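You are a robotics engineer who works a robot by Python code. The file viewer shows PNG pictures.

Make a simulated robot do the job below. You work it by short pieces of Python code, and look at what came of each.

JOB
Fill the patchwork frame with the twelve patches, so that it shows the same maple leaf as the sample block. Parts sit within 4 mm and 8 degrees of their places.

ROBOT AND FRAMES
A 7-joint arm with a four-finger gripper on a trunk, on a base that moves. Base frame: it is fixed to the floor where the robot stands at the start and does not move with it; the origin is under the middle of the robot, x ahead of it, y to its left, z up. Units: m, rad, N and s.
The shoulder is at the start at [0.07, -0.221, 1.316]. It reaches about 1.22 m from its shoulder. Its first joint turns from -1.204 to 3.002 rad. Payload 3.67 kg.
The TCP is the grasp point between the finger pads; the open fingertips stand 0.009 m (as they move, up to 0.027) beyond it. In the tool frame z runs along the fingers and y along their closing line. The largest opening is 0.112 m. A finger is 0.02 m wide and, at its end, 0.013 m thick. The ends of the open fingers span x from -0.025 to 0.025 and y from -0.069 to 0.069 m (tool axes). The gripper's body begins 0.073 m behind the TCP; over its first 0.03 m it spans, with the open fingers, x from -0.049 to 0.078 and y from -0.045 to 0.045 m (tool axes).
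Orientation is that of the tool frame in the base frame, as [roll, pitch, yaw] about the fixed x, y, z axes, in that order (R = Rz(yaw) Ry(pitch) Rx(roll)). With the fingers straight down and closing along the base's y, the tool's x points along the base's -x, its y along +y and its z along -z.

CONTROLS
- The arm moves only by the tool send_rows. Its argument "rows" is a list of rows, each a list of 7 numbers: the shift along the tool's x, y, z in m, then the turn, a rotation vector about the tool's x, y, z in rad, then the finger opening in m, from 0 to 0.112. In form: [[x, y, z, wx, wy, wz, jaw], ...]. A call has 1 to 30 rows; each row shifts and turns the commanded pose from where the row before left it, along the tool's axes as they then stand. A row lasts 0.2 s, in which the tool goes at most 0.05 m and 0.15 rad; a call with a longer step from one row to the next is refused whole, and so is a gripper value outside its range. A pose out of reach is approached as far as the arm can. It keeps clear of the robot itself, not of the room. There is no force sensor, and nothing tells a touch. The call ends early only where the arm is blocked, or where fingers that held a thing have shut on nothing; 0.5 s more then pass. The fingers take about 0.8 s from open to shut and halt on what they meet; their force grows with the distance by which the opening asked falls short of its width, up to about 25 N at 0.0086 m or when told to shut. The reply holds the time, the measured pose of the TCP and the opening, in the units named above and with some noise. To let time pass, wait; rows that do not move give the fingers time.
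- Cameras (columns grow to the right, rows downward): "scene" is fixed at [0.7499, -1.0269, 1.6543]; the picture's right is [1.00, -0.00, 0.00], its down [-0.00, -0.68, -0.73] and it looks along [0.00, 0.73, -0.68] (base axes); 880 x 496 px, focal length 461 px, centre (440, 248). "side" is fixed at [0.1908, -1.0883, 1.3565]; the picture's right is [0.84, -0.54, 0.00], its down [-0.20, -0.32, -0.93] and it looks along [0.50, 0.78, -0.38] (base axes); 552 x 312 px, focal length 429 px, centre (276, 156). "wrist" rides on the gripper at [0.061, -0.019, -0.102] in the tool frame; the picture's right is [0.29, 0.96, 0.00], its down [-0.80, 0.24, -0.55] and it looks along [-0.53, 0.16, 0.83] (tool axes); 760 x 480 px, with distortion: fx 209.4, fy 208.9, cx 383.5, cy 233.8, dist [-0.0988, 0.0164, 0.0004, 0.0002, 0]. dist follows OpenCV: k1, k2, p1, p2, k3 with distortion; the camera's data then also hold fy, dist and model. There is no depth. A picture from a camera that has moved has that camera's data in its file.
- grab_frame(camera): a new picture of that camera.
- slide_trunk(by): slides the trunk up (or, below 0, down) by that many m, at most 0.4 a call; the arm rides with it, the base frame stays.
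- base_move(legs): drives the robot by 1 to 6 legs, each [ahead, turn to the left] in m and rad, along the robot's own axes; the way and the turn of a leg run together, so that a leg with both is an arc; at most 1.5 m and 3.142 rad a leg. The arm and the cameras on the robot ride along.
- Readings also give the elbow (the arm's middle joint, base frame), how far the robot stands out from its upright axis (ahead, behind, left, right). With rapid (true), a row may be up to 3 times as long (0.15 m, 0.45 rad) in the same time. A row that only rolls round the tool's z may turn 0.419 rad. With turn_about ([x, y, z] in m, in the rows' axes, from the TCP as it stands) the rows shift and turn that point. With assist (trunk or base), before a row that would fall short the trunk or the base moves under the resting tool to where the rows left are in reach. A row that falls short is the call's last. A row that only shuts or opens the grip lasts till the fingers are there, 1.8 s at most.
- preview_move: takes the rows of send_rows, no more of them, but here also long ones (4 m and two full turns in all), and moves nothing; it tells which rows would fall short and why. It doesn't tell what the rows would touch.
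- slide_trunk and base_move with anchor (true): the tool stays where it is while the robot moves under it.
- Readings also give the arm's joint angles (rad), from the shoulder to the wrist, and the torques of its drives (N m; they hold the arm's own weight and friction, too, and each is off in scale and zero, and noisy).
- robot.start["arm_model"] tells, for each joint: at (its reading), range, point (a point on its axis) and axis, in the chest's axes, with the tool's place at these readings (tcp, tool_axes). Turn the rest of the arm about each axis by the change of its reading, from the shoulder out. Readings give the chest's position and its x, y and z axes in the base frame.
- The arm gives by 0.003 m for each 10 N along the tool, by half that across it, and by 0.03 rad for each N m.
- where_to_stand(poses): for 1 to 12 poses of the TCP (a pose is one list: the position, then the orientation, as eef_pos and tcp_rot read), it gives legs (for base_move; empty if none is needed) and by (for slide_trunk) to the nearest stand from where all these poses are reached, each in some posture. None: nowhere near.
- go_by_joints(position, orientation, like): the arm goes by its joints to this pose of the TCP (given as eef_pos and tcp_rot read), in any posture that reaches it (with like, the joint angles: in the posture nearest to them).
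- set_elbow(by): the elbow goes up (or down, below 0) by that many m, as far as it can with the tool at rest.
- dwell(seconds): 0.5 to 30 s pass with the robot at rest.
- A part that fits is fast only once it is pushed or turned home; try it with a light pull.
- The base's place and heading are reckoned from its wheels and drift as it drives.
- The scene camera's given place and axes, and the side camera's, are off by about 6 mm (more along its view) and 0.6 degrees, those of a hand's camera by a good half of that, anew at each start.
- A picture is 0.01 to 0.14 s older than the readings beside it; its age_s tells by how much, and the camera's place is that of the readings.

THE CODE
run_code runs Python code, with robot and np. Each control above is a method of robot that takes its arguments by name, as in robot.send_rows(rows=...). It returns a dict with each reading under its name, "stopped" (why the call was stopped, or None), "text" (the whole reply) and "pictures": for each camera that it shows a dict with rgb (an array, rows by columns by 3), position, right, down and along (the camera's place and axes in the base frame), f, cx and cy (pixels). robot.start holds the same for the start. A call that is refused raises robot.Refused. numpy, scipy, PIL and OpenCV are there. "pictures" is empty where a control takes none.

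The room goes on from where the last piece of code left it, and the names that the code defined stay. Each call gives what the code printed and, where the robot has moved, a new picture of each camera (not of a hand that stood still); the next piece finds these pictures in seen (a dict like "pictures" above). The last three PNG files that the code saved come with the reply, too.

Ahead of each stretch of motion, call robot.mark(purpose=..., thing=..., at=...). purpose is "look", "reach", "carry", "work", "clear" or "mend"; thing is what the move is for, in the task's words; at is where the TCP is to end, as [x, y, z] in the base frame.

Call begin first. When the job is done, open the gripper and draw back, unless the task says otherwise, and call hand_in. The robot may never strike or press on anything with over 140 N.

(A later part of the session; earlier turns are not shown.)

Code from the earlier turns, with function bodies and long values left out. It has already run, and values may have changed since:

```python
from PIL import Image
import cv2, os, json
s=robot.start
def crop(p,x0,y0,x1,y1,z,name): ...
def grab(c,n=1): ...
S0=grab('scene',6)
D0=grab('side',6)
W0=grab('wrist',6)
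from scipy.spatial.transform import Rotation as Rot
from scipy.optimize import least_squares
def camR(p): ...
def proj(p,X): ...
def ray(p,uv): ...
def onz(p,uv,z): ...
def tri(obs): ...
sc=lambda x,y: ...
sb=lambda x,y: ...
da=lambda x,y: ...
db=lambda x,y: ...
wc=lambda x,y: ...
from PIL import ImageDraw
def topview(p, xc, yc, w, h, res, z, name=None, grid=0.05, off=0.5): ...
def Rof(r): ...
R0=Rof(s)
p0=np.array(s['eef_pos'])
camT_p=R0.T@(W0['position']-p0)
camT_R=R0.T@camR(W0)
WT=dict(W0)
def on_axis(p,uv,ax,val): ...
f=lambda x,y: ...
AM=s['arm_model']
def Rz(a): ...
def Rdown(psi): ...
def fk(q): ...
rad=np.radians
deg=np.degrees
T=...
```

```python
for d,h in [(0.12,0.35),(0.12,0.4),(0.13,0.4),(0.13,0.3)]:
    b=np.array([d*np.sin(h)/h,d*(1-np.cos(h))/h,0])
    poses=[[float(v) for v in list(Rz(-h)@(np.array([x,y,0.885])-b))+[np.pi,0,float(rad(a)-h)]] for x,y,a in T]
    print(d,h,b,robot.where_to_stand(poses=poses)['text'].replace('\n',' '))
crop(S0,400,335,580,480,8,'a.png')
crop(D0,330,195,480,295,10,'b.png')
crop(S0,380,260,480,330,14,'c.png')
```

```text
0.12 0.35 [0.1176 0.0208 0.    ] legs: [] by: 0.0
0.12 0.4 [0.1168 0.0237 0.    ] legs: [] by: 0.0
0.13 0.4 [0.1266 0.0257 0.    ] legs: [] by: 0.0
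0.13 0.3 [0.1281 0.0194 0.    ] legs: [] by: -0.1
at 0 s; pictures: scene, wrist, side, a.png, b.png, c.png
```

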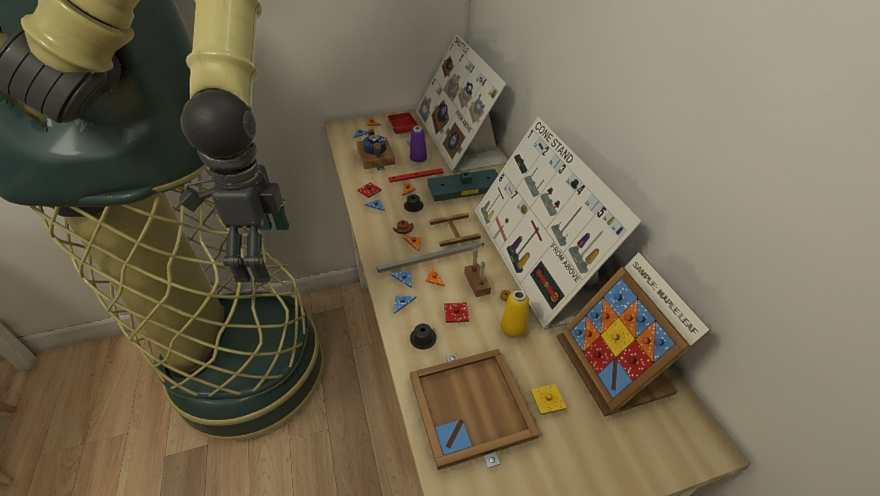

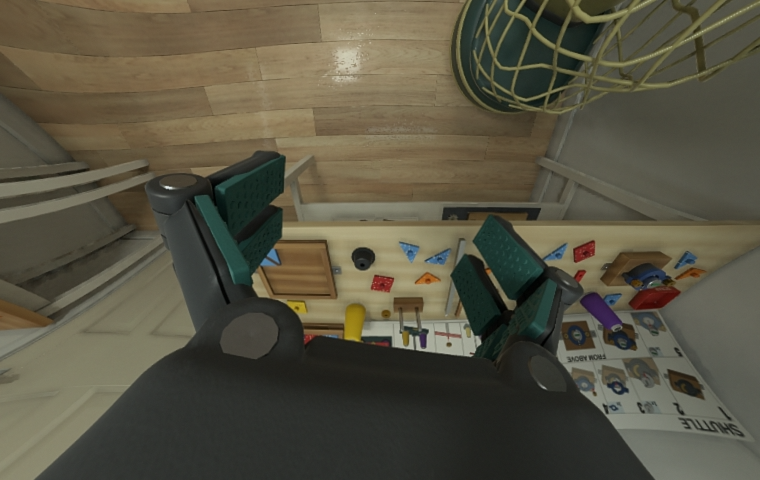

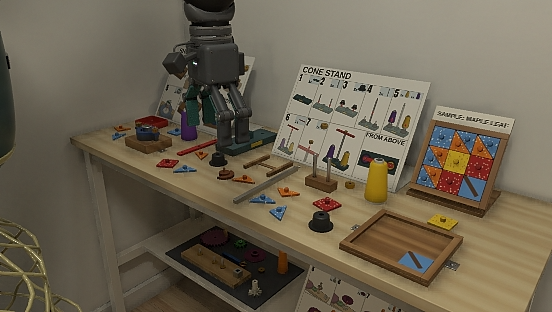

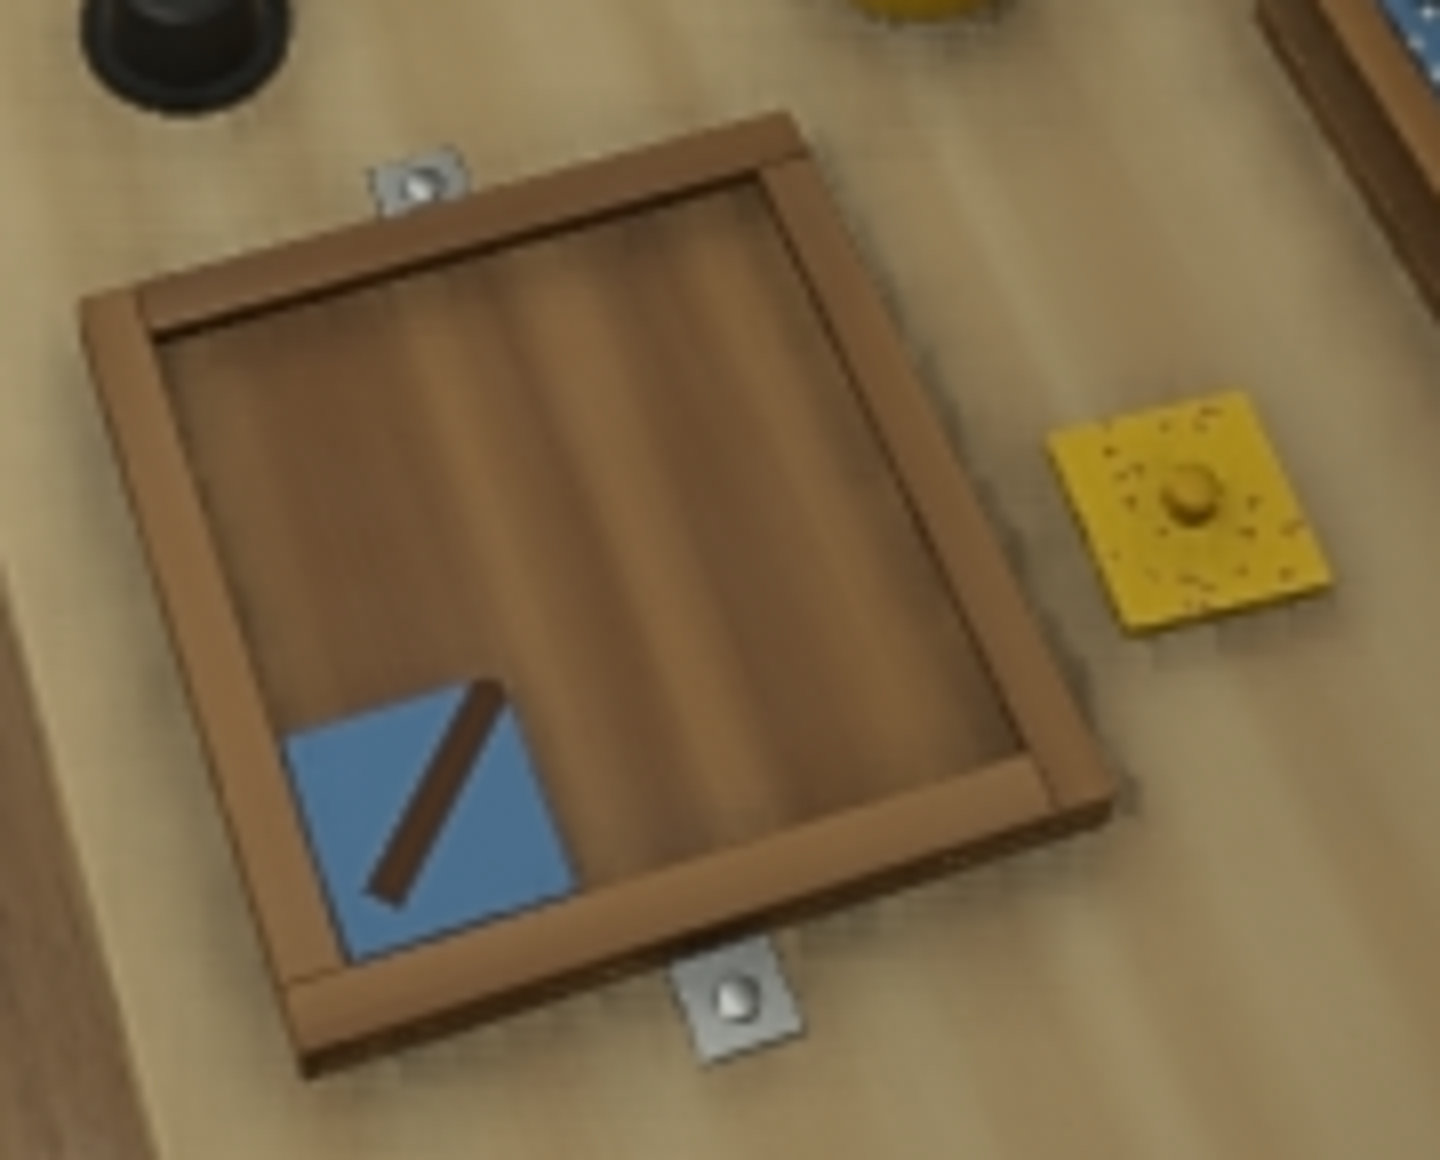

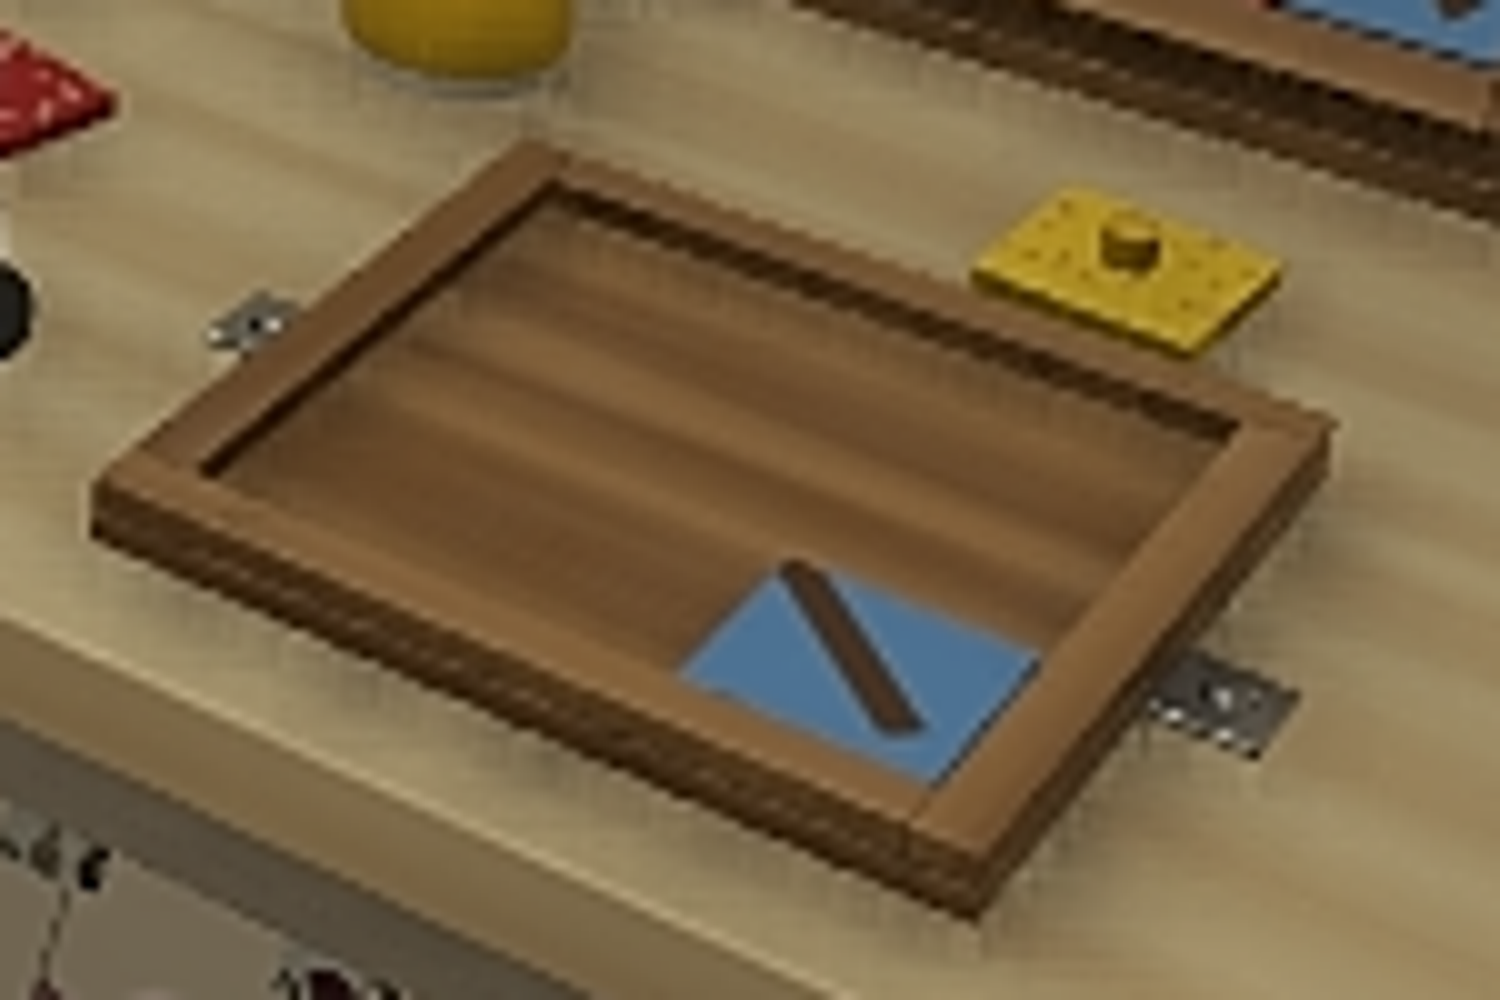

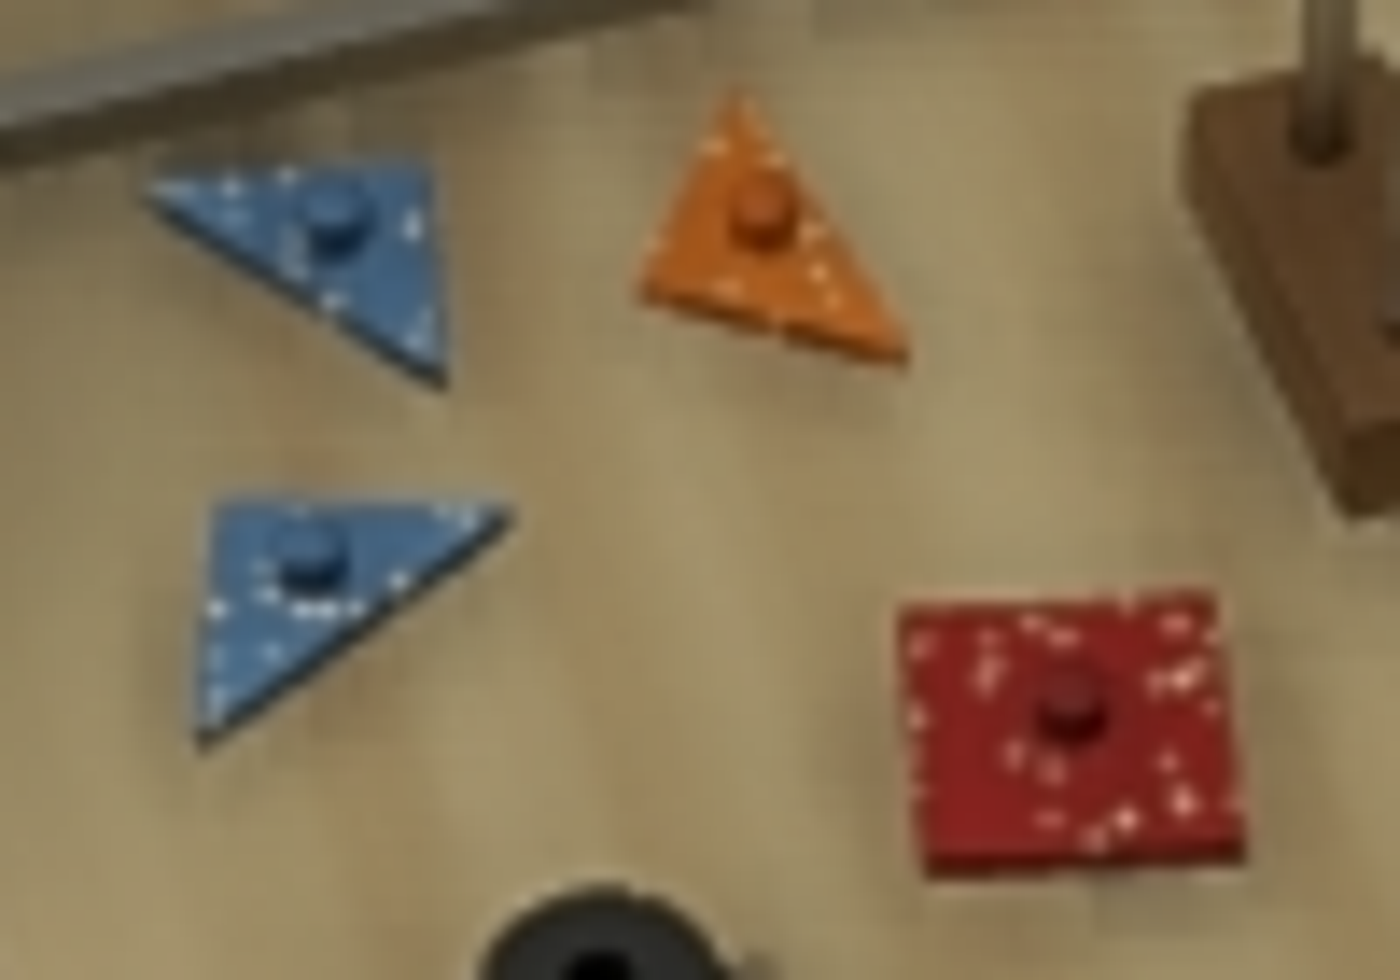

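```python
g=lambda L:np.array(L)/8+[400,335]
def sides(P): return np.linalg.norm(P-np.roll(P,-1,0),axis=1)
I=onz(S0,g([(150,332),(757,167),(1030,752),(350,966)]),0.868); print(I,sides(I),I.mean(0))
O=onz(S0,g([(78,300),(787,113),(1116,793),(303,1055)]),0.868); print(O,sides(O),O.mean(0))
Y=onz(S0,g([(1045,435),(1245,392),(1335,580),(1125,625)]),0.861); print(Y,sides(Y))
St=onz(S0,g([(283,738),(497,675),(582,888),(354,963)]),0.867); print(St,sides(St))
g2=lambda L:np.array(L)/14+[380,260]
for L in [[(897,607),(1216,594),(1246,838),(925,858)],[(214,497),(520,506),(196,733)],[(140,178),(434,160),(450,370)],[(738,80),(912,350),(637,283)]]:
    P=onz(S0,g2(L),0.861); print(P.mean(0),sides(P))
```

```text
[[ 0.7111 -0.5483  0.868 ]
 [ 0.8612 -0.5026  0.868 ]
 [ 0.9075 -0.6533  0.868 ]
 [ 0.7576 -0.6991  0.868 ]] [0.1569 0.1577 0.1568 0.1577] [ 0.8093 -0.6008  0.868 ]
[[ 0.6934 -0.5395  0.868 ]
 [ 0.8702 -0.4866  0.868 ]
 [ 0.9249 -0.6625  0.868 ]
 [ 0.7477 -0.7172  0.868 ]] [0.1846 0.1842 0.1855 0.1858] [ 0.809  -0.6015  0.868 ]
[[ 0.9237 -0.5725  0.861 ]
 [ 0.9732 -0.5614  0.861 ]
 [ 0.9849 -0.6095  0.861 ]
 [ 0.9348 -0.6202  0.861 ]] [0.0508 0.0495 0.0512 0.049 ]
[[ 0.7433 -0.6489  0.867 ]
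 [ 0.7911 -0.6345  0.867 ]
 [ 0.8074 -0.6824  0.867 ]
 [ 0.7585 -0.698   0.867 ]] [0.0499 0.0505 0.0514 0.0514]
[ 0.7888 -0.3838  0.861 ] [0.051  0.0489 0.0497 0.0502]
[ 0.6681 -0.3536  0.861 ] [0.0497 0.0677 0.0487]
[ 0.6688 -0.2785  0.861 ] [0.05   0.0484 0.0701]
[ 0.7398 -0.279   0.861 ] [0.0694 0.0483 0.0505]
at 0 s; pictures: none, as the robot has not moved
```

```python
d,h=0.125,0.4
b=np.array([d*np.sin(h)/h,d*(1-np.cos(h))/h,0])
robot.mark(purpose='reach',thing='the patches on the table, first the near red square',at=[float(v) for v in b+Rz(h)@p0])
r=robot.base_move(legs=[[d,h]]); print(r['text'])
for i in range(3):
    q=robot.grab_frame(camera='wrist'); print(q['text'],q['pictures']['wrist']['position'],q['pictures']['wrist']['rgb'][100,100:103].ravel())
```

```text
time_s: 3.0
eef_pos: [0.7325, -0.2305, 1.1332]
tcp_rot: [-3.141, -0.002, -2.742]
grip_width: 0.112
joint angles: [2.47, -0.201, -0.817, 2.32, -2.129, 0.721, 1.641]
joint torques: [31.59, -3.23, -10.55, -4.97, 0.15, 0.03, 0.03]
elbow: [0.5538, 0.0514, 1.7067]
trunk travel left (down, up): [-0.763, 0.077]
robot x, y, heading: [0.1228, 0.0227, 0.401]
stands out: [0.525, 0.28, 0.3, 0.551]
chest position: [0.1216, 0.0236, 1.3143]
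chest axes: [[0.9209, 0.3899, 0.0001], [-0.3899, 0.9209, 0.0006], [0.0001, -0.0006, 1.0]]
taken [ 0.684  -0.2707  1.2358] [174 160 116 175 162 118 174 163 118]
taken [ 0.684  -0.2707  1.2358] [180 165 120 179 164 119 179 165 120]
taken [ 0.684  -0.2707  1.2358] [153 141 102 153 141 102 153 141 102]
at 3 s; pictures: scene, wrist, side
```

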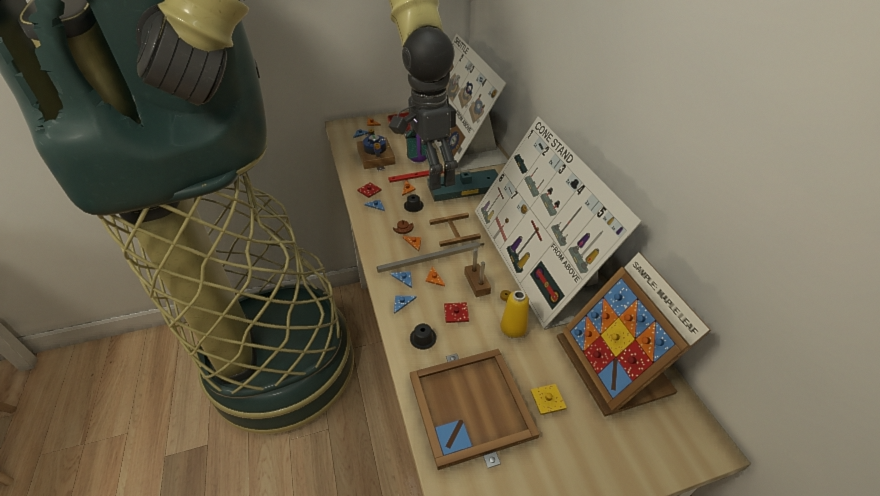

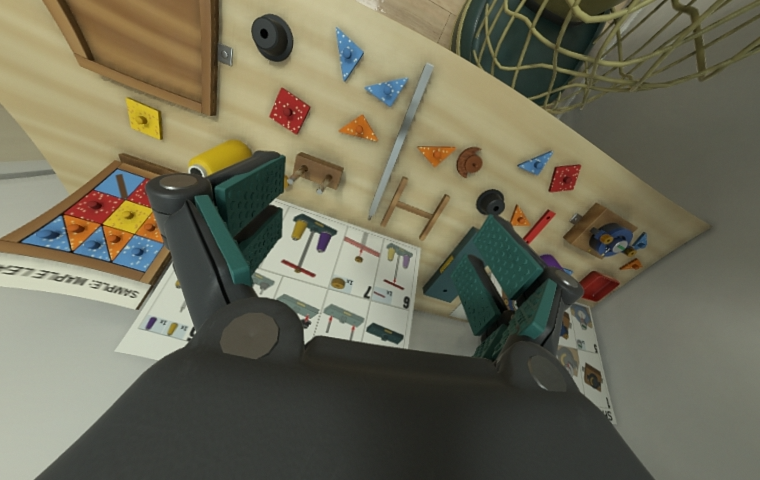

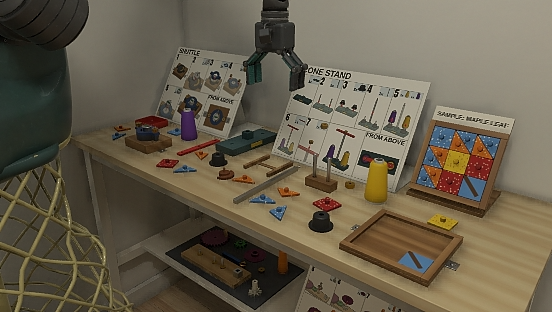

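```python
VIEWS=[]
def look(r,tag,n=4):
    w=grab('wrist',n); w['p']=np.array(r['eef_pos']); w['R']=Rof(r); w['jaw']=r['grip_width']; w['tag']=tag; w['q']=r['joint angles']
    VIEWS.append(w); return w
W1=look(r,'stand'); S1=grab('scene',6); D1=grab('side',6)
print(Rof(r).T@(W1['position']-W1['p']), Rot.from_matrix(Rof(r).T@camR(W1)@camT_R.T).as_rotvec())
def psi_of(R): return np.arctan2(R[1,0],R[0,0])
cmd={'p':np.array(r['eef_pos']),'R':Rof(r),'psi':psi_of(Rof(r)),'jaw':0.112}
last=r
def smooth(t): t=np.clip(t,0,1); return t*t*(3-2*t)
def curve(P,rads):
    P=[np.array(p,float) for p in P]; out=[P[0]]
    for i in range(1,len(P)-1):
        a,b,c=P[i-1],P[i],P[i+1]; la,lc=np.linalg.norm(a-b),np.linalg.norm(c-b)
        ra=min(rads,la*(0.7 if i==1 else 0.5)); rc=min(rads,lc*(0.7 if i==len(P)-2 else 0.5))
        A=b+(a-b)/la*ra; C=b+(c-b)/lc*rc
        out+=list(np.linspace(out[-1],A,40)[1:])
        for t in np.linspace(0,1,30)[1:]: out.append((1-t)**2*A+2*t*(1-t)*b+t*t*C)
    out+=list(np.linspace(out[-1],P[-1],40)[1:])
    return np.array(out)
def plan(way,psi=None,jaw=None,v=0.24,acc=0.45,rads=0.08,turn=(0,0),jawspan=(0,0.8),nmin=1):
    psi=cmd['psi'] if psi is None else psi; jaw=cmd['jaw'] if jaw is None else jaw
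    C=curve([cmd['p']]+list(way),rads); S=np.r_[0,np.cumsum(np.linalg.norm(np.diff(C,axis=0),axis=1))]; L=max(S[-1],1e-9)
    vp=min(v,np.sqrt(L*acc)); ta=vp/acc; Tt=L/vp+ta
    E0=Rot.from_matrix(Rdown(cmd['psi']).T@cmd['R']).as_rotvec()
    for n in range(max(nmin,int(np.ceil(Tt/0.2))),90):
        t=np.arange(1,n+1)/n*Tt
        ss=np.where(t<ta,.5*acc*t*t,np.where(t>Tt-ta,L-.5*acc*(Tt-t)**2,.5*vp*ta+vp*(t-ta)))
        rows=[];p,R=cmd['p'],cmd['R'];ok=True;states=[]
        for k,x in enumerate(ss):
            pn=np.array([np.interp(x,S,C[:,j]) for j in range(3)])
            fr=np.clip((x-turn[0])/(L-turn[0]-turn[1]),0,1); fr=0.5*fr+0.5*smooth(fr)
            ps=cmd['psi']+(psi-cmd['psi'])*fr
            Rn=Rdown(ps)@Rot.from_rotvec(E0*(1-fr)).as_matrix()
            j=cmd['jaw']+(jaw-cmd['jaw'])*np.clip((x/L-jawspan[0])/(jawspan[1]-jawspan[0]),0,1)
            if abs(jaw-cmd['jaw'])<0.02: j=jaw if x/L>jawspan[0] else cmd['jaw']
            dp=R.T@(pn-p); w=Rot.from_matrix(R.T@Rn).as_rotvec()
            if np.linalg.norm(dp)>0.0495 or np.linalg.norm(w)>0.148: ok=False;break
            rows.append([float(a) for a in [*dp,*w,j]]); p,R=pn,Rn; states.append(dict(p=pn,R=Rn,psi=ps,jaw=float(j)))
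        if ok: return rows,states
def report(r):
    e=np.array(r['eef_pos'])-cmd['p']; w=Rot.from_matrix(Rof(r)@cmd['R'].T).as_rotvec()
    print('t',r['time_s'],'stopped',r['stopped'],'pos',r['eef_pos'],'psi %.1f'%deg(cmd['psi']),'err mm',(e*1e3).round(1),'mrad',(w*1e3).round(0),'jaw',r['grip_width'])
    print('  q',r['joint angles'],'tq',r['joint torques'],'elbow',r['elbow'],'chest',r['chest position'])
def run(pl,check=True):
    global last
    rows,states=pl
    for i in range(0,len(rows),30):
        if check:
            t=robot.preview_move(rows=rows[i:i+30])['text']
            if 'every row is in reach' not in t: raise RuntimeError(t)
        r=robot.send_rows(rows=rows[i:i+30]); last=r
        cmd.update(states[min(i+30,len(rows))-1])
        if r['stopped']: print(r['text']); raise RuntimeError('stopped')
    report(r); return r
KX=0.015
def tcp_for(xy,psi,z,k=(KX,0)): return np.array([xy[0],xy[1],z])-Rdown(psi)@np.array([k[0],k[1],0])
def mark(purpose,thing,at): robot.mark(purpose=purpose,thing=thing,at=[float(v) for v in at])
psi=rad(-120)
mark('reach','red square patch',tcp_for((0.789,-0.383),psi,0.888))
pl=plan([tcp_for((0.789,-0.383),psi,1.03),tcp_for((0.789,-0.383),psi,0.935)],psi,0.032,turn=(0,0.03))
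print(len(pl[0]))
r=run(pl); W=look(r,'R1 hover')
crop(W,190,0,570,330,4,'a.png')
```

```text
[ 0.0605 -0.0182 -0.1025] [-0.0015 -0.0006  0.0001]
9
t 5.4 stopped None pos [0.797, -0.3685, 0.9336] psi -120.0 err mm [ 0.5  1.5 -1.4] mrad [-1. -1. -4.] jaw 0.0324
  q [2.288, 0.401, -0.658, 2.035, -2.236, 0.333, 0.902] tq [32.76, -15.33, -7.61, -4.17, 0.12, -0.05, 0.08] elbow [0.7025, -0.2169, 1.6044] chest [0.1224, 0.023, 1.3169]
at 5 s; pictures: scene, wrist, side, a.png
```

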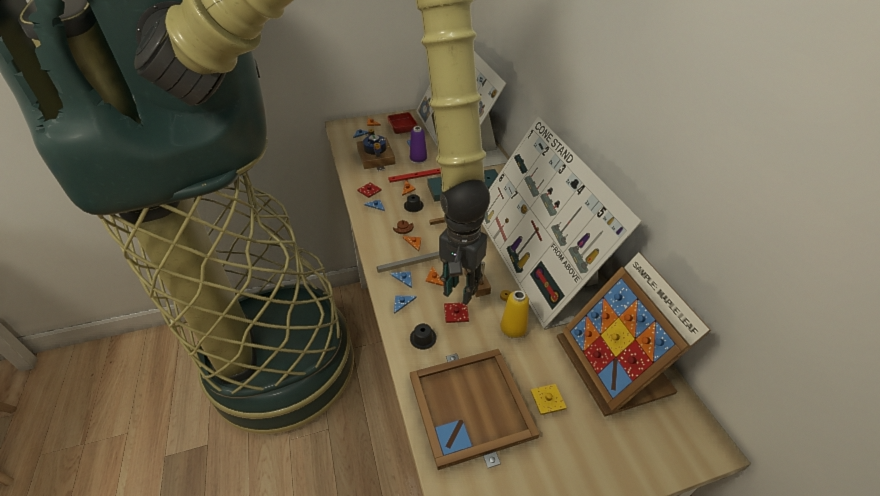

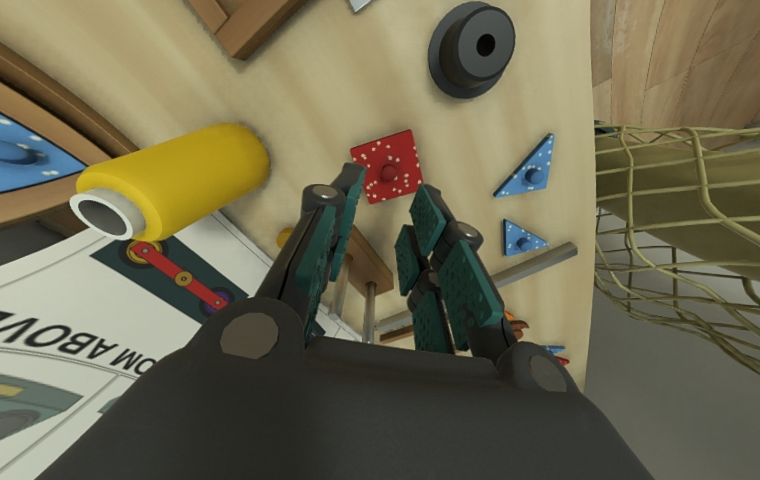

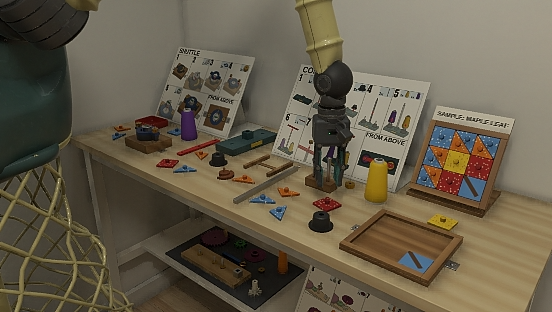

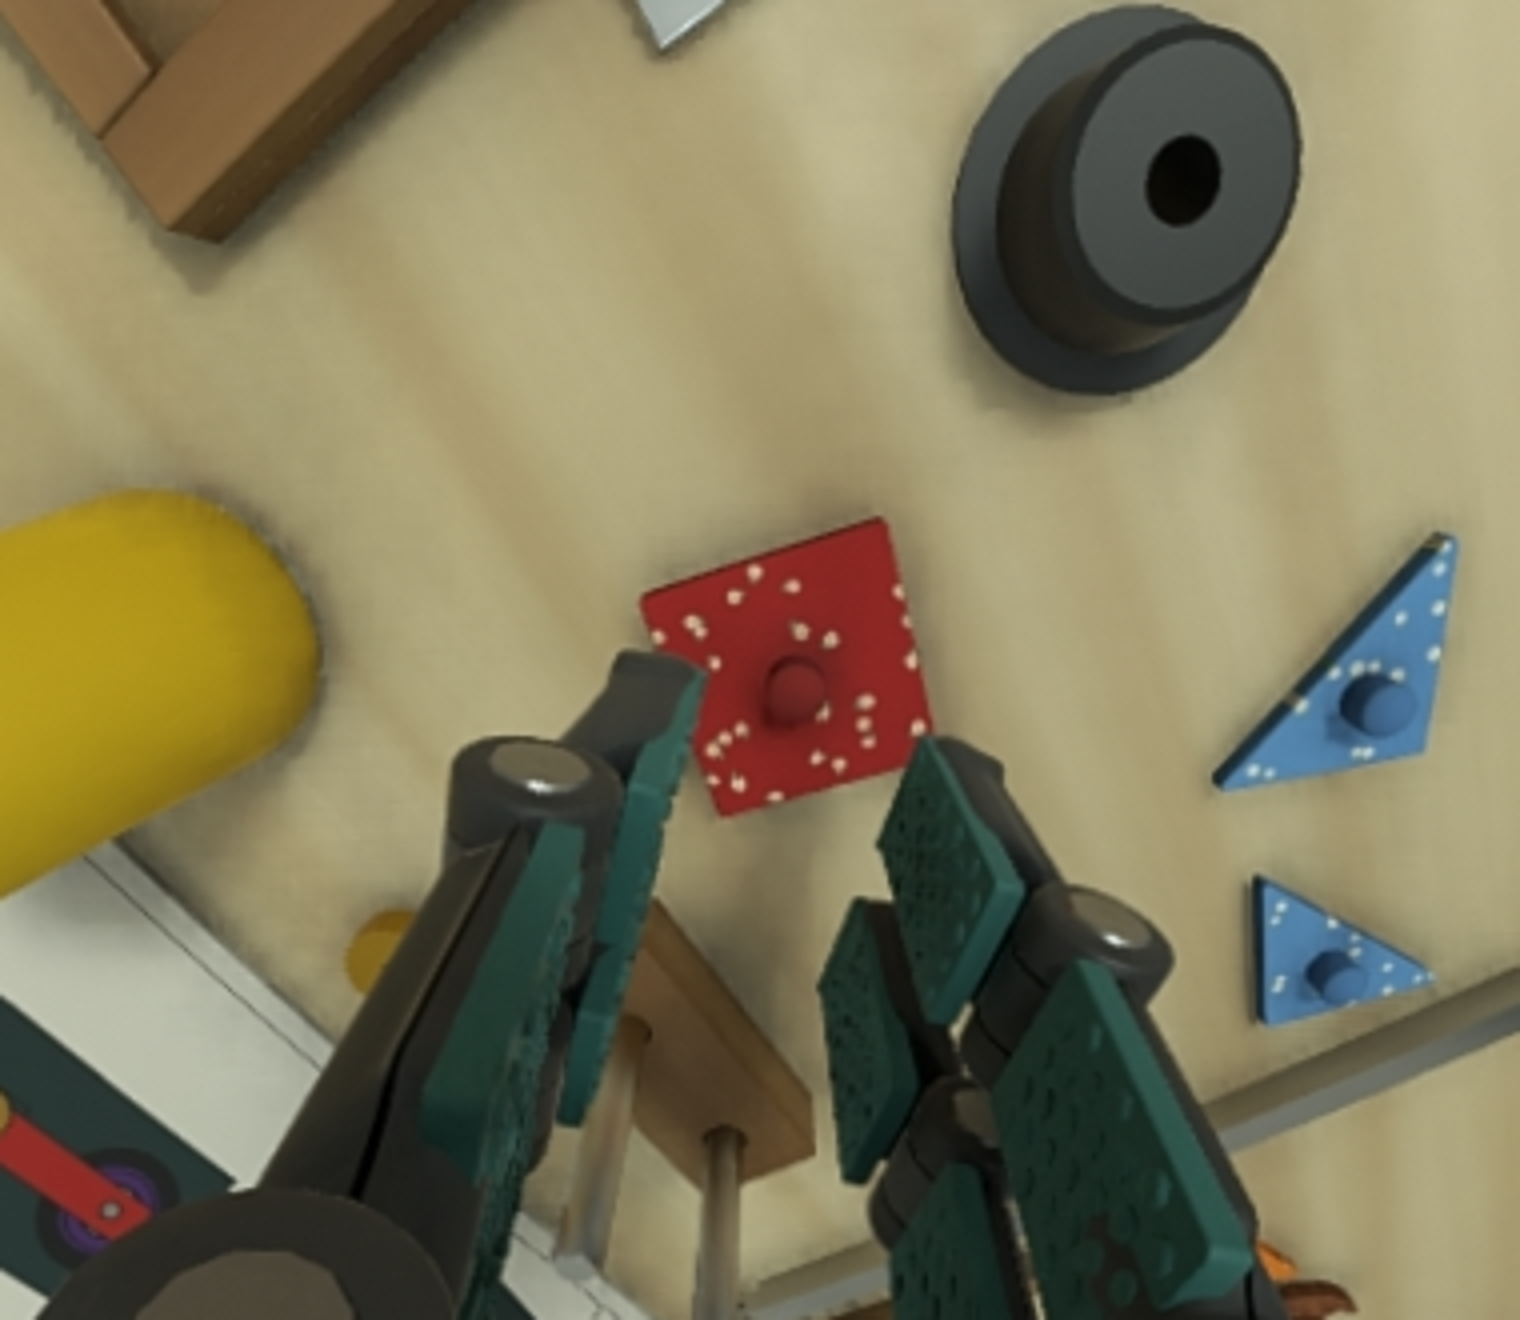

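```python
def cropg(p,x0,y0,x1,y1,z,name,gam=0.6):
    a=(255*(p['rgb']/255.)**gam).astype(np.uint8); crop(a,x0,y0,x1,y1,z,name)
cropg(W,310,150,470,300,9,'a.png')
cropg(W0,195,140,305,290,9,'b.png')
cropg(W0,440,205,560,345,9,'c.png')
```

```text
at 5 s; pictures: a.png, b.png, c.png
```

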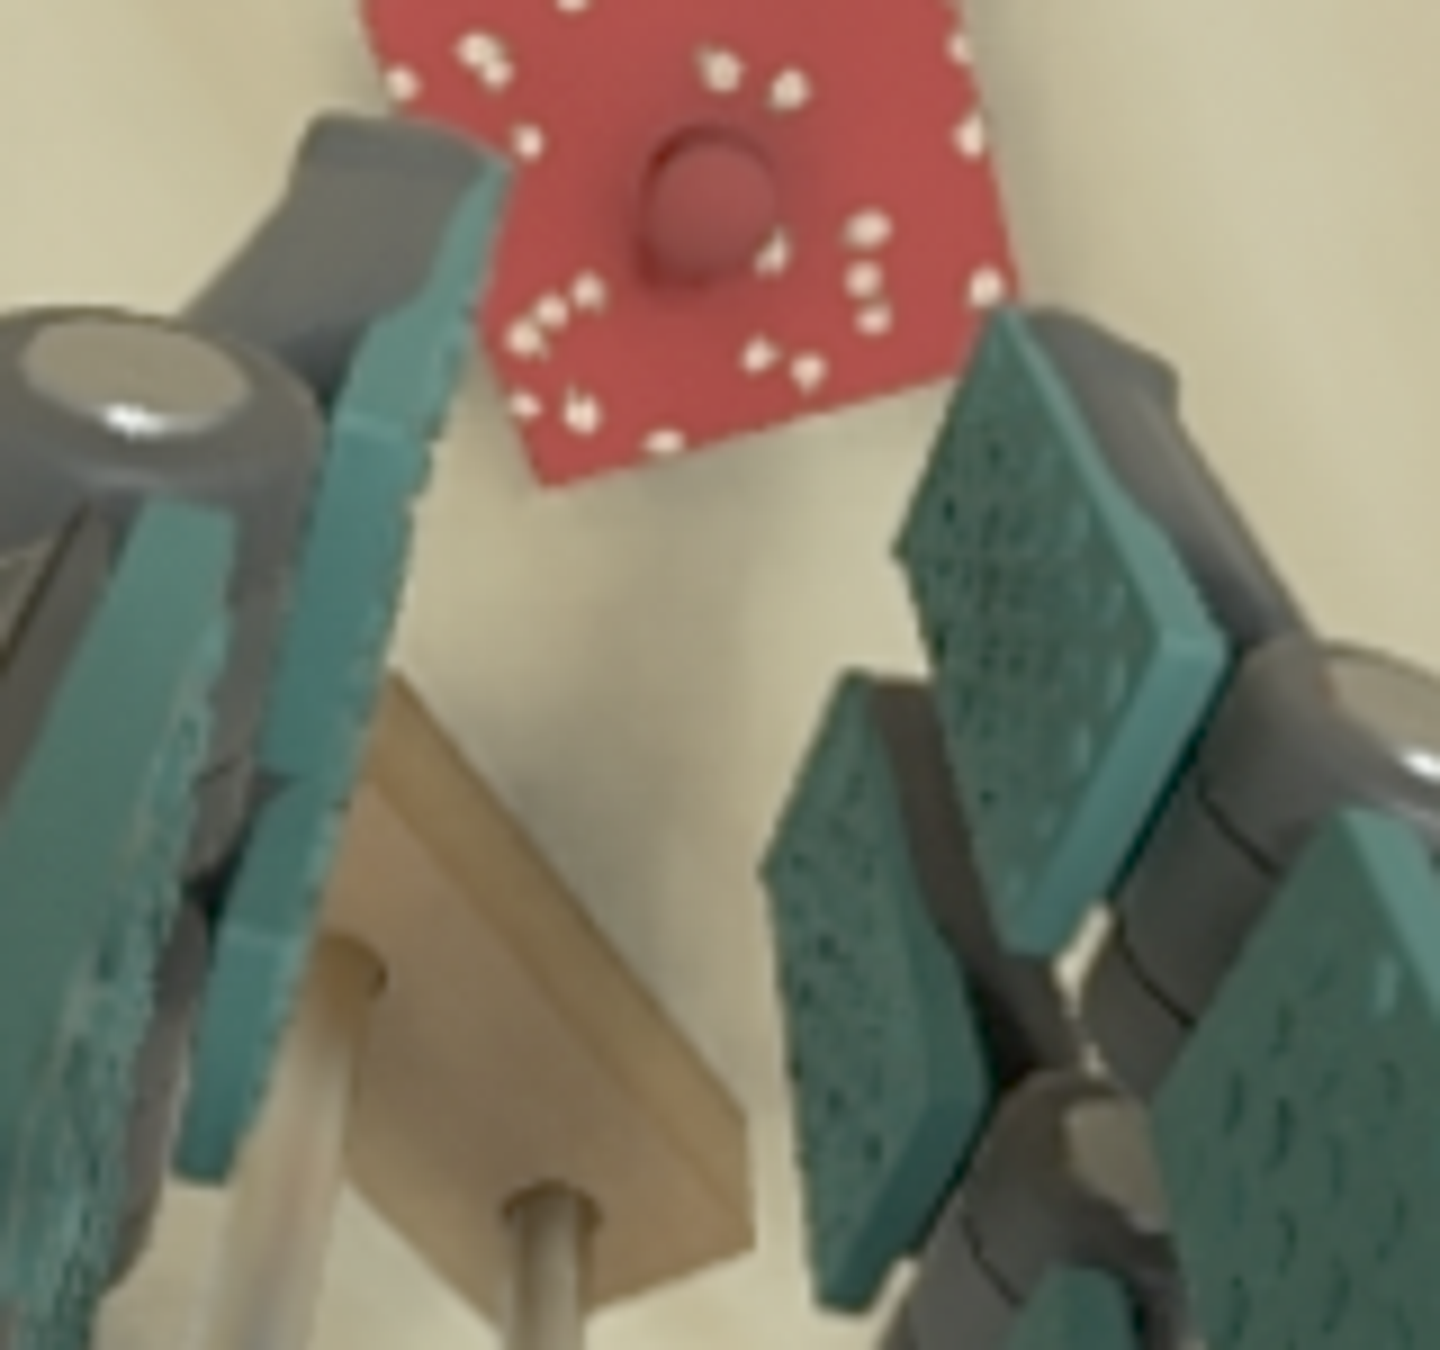

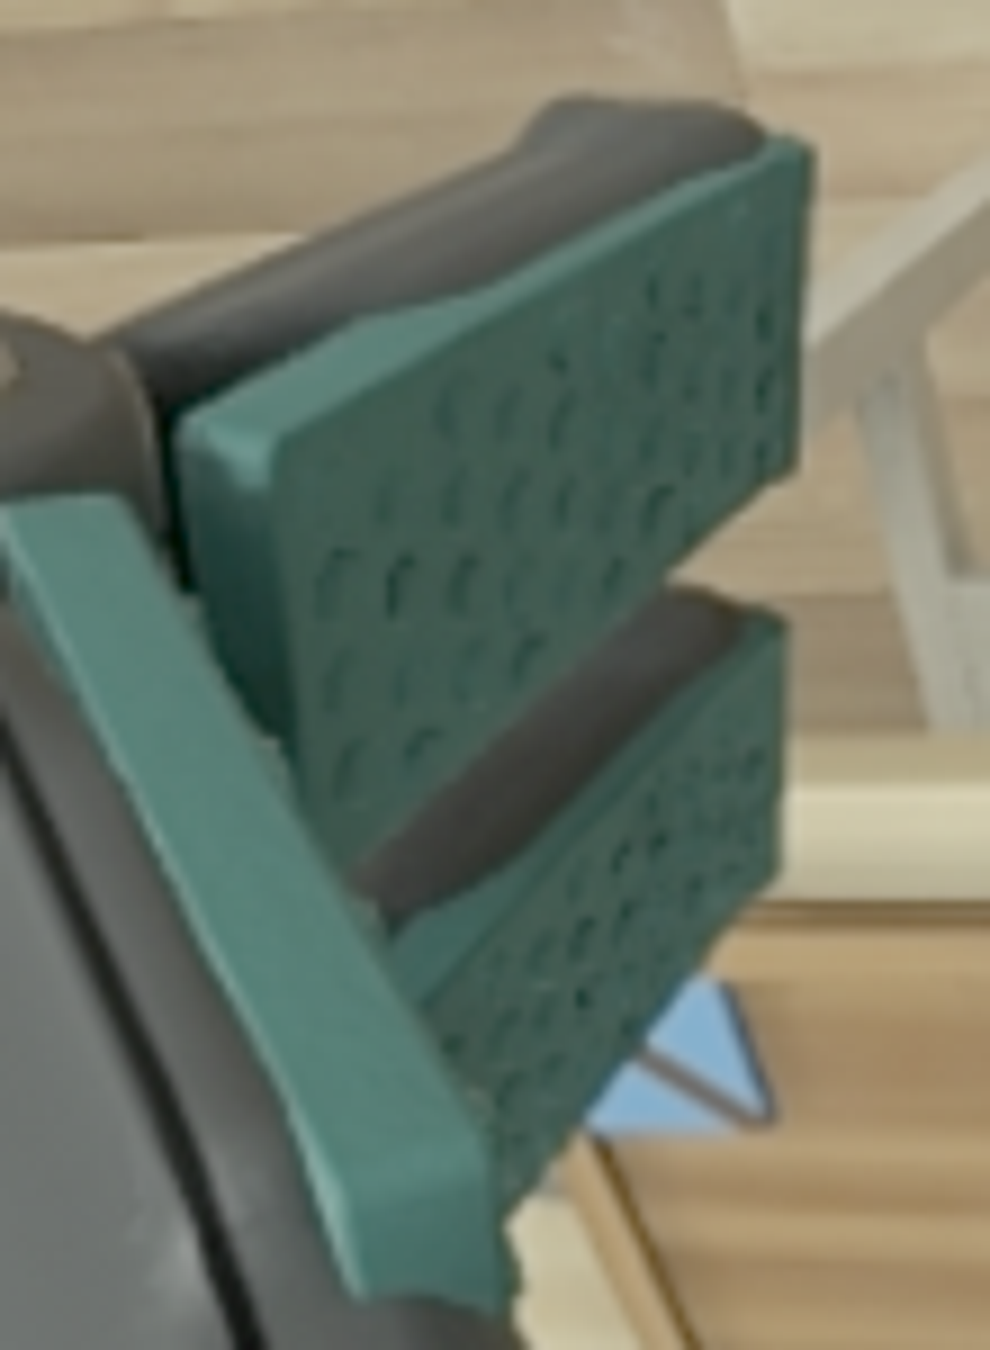

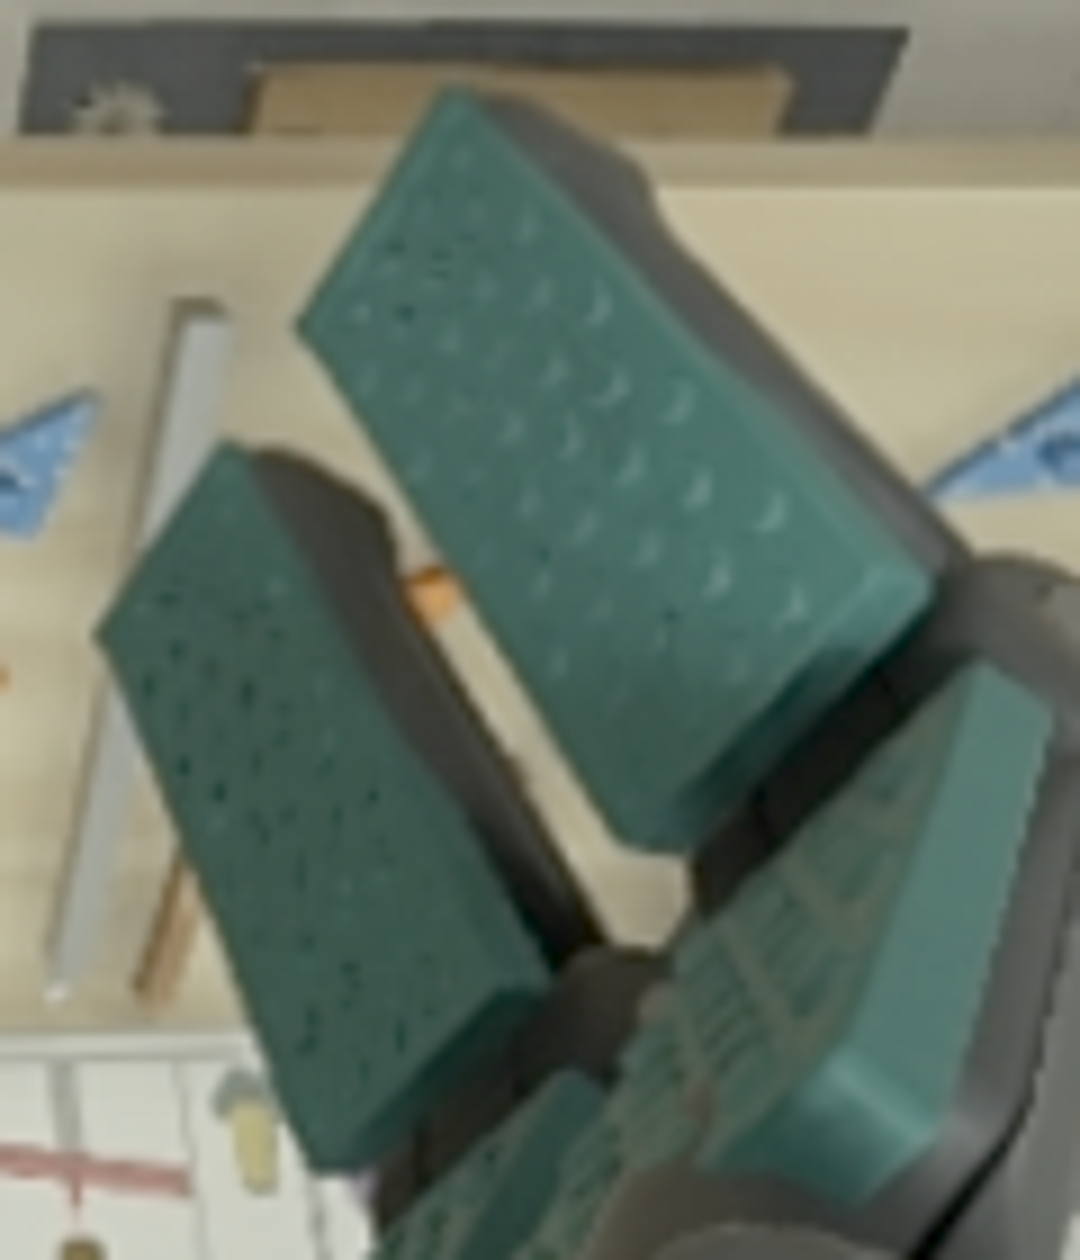

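```python
W2=W
PADS=[] # jaw index, side, corner index, uv
for i,uv in enumerate([(998,305),(890,550),(843,672),(757,872)]): PADS.append((1,1,i,np.array(uv)/9+[310,150]))
PADS.append((1,-1,0,np.array((516,160))/9+[310,150]))
for i,uv in enumerate([(818,148),(799,474),(791,620),(782,878)]): PADS.append((0,-1,i,np.array(uv)/9+[195,140]))
for i,uv in enumerate([(440,87),(294,323),(221,438),(92,635)]): PADS.append((0,1,i,np.array(uv)/9+[440,205]))
NOM_p=np.array([0.061,-0.019,-0.102])
NOM_R=Rot.from_matrix([camT_R]+[v['R'].T@camR(v) for v in VIEWS]).mean().as_matrix()
def mkcam(base,pos,R):
    c=dict(base); c['position']=pos; c['right'],c['down'],c['along']=R.T; return c
def padres(he,pp):
    c=mkcam(W0,NOM_p+he[:3],Rot.from_rotvec(he[3:6]).as_matrix()@NOM_R)
    z0,z1,cc,hw,dy=pp; xs=[cc+hw,cc-hw,-cc+hw,-cc-hw]
    X=[[xs[i],sd*([0.056,0.0161][j]+dy),[z0,z1][j]] for j,sd,i,uv in PADS]
    return (proj(c,X)-np.array([p[3] for p in PADS])).ravel()
def f_(x): return np.r_[padres(x[:6],x[6:])/0.4,x[:3]/0.003,x[3:6]/0.005,(x[6]-0.009)/0.002,(x[8]-0.015)/0.001,x[10]/0.001]
o=least_squares(f_,np.r_[np.zeros(6),0.009,0.026,0.015,0.0095,0],x_scale=1e-3)
print((o.x*1e3).round(2)); print(padres(o.x[:6],o.x[6:]).round(1)); print((np.sqrt(np.diag(np.linalg.inv(o.jac.T@o.jac)))*1e3).round(2))
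```

```text
[-0.65  1.15  5.56 -4.5   3.47  1.01  6.53 24.15 15.06  9.87  0.4 ]
[-0.4 -0.3  0.2  0.3  0.  -0.1  0.3  0.1 -0.1  0.1 -0.1 -0.1 -0.  -0.1  0.1  0.4  0.1 -0.5  0.5 -0.2 -0.3  0.5 -0.3  0.3  0.  -0.3]
[0.49 0.55 1.7  3.55 4.17 2.04 1.67 1.74 0.1  0.08 0.19]
at 5 s; pictures: none, as the robot has not moved
```

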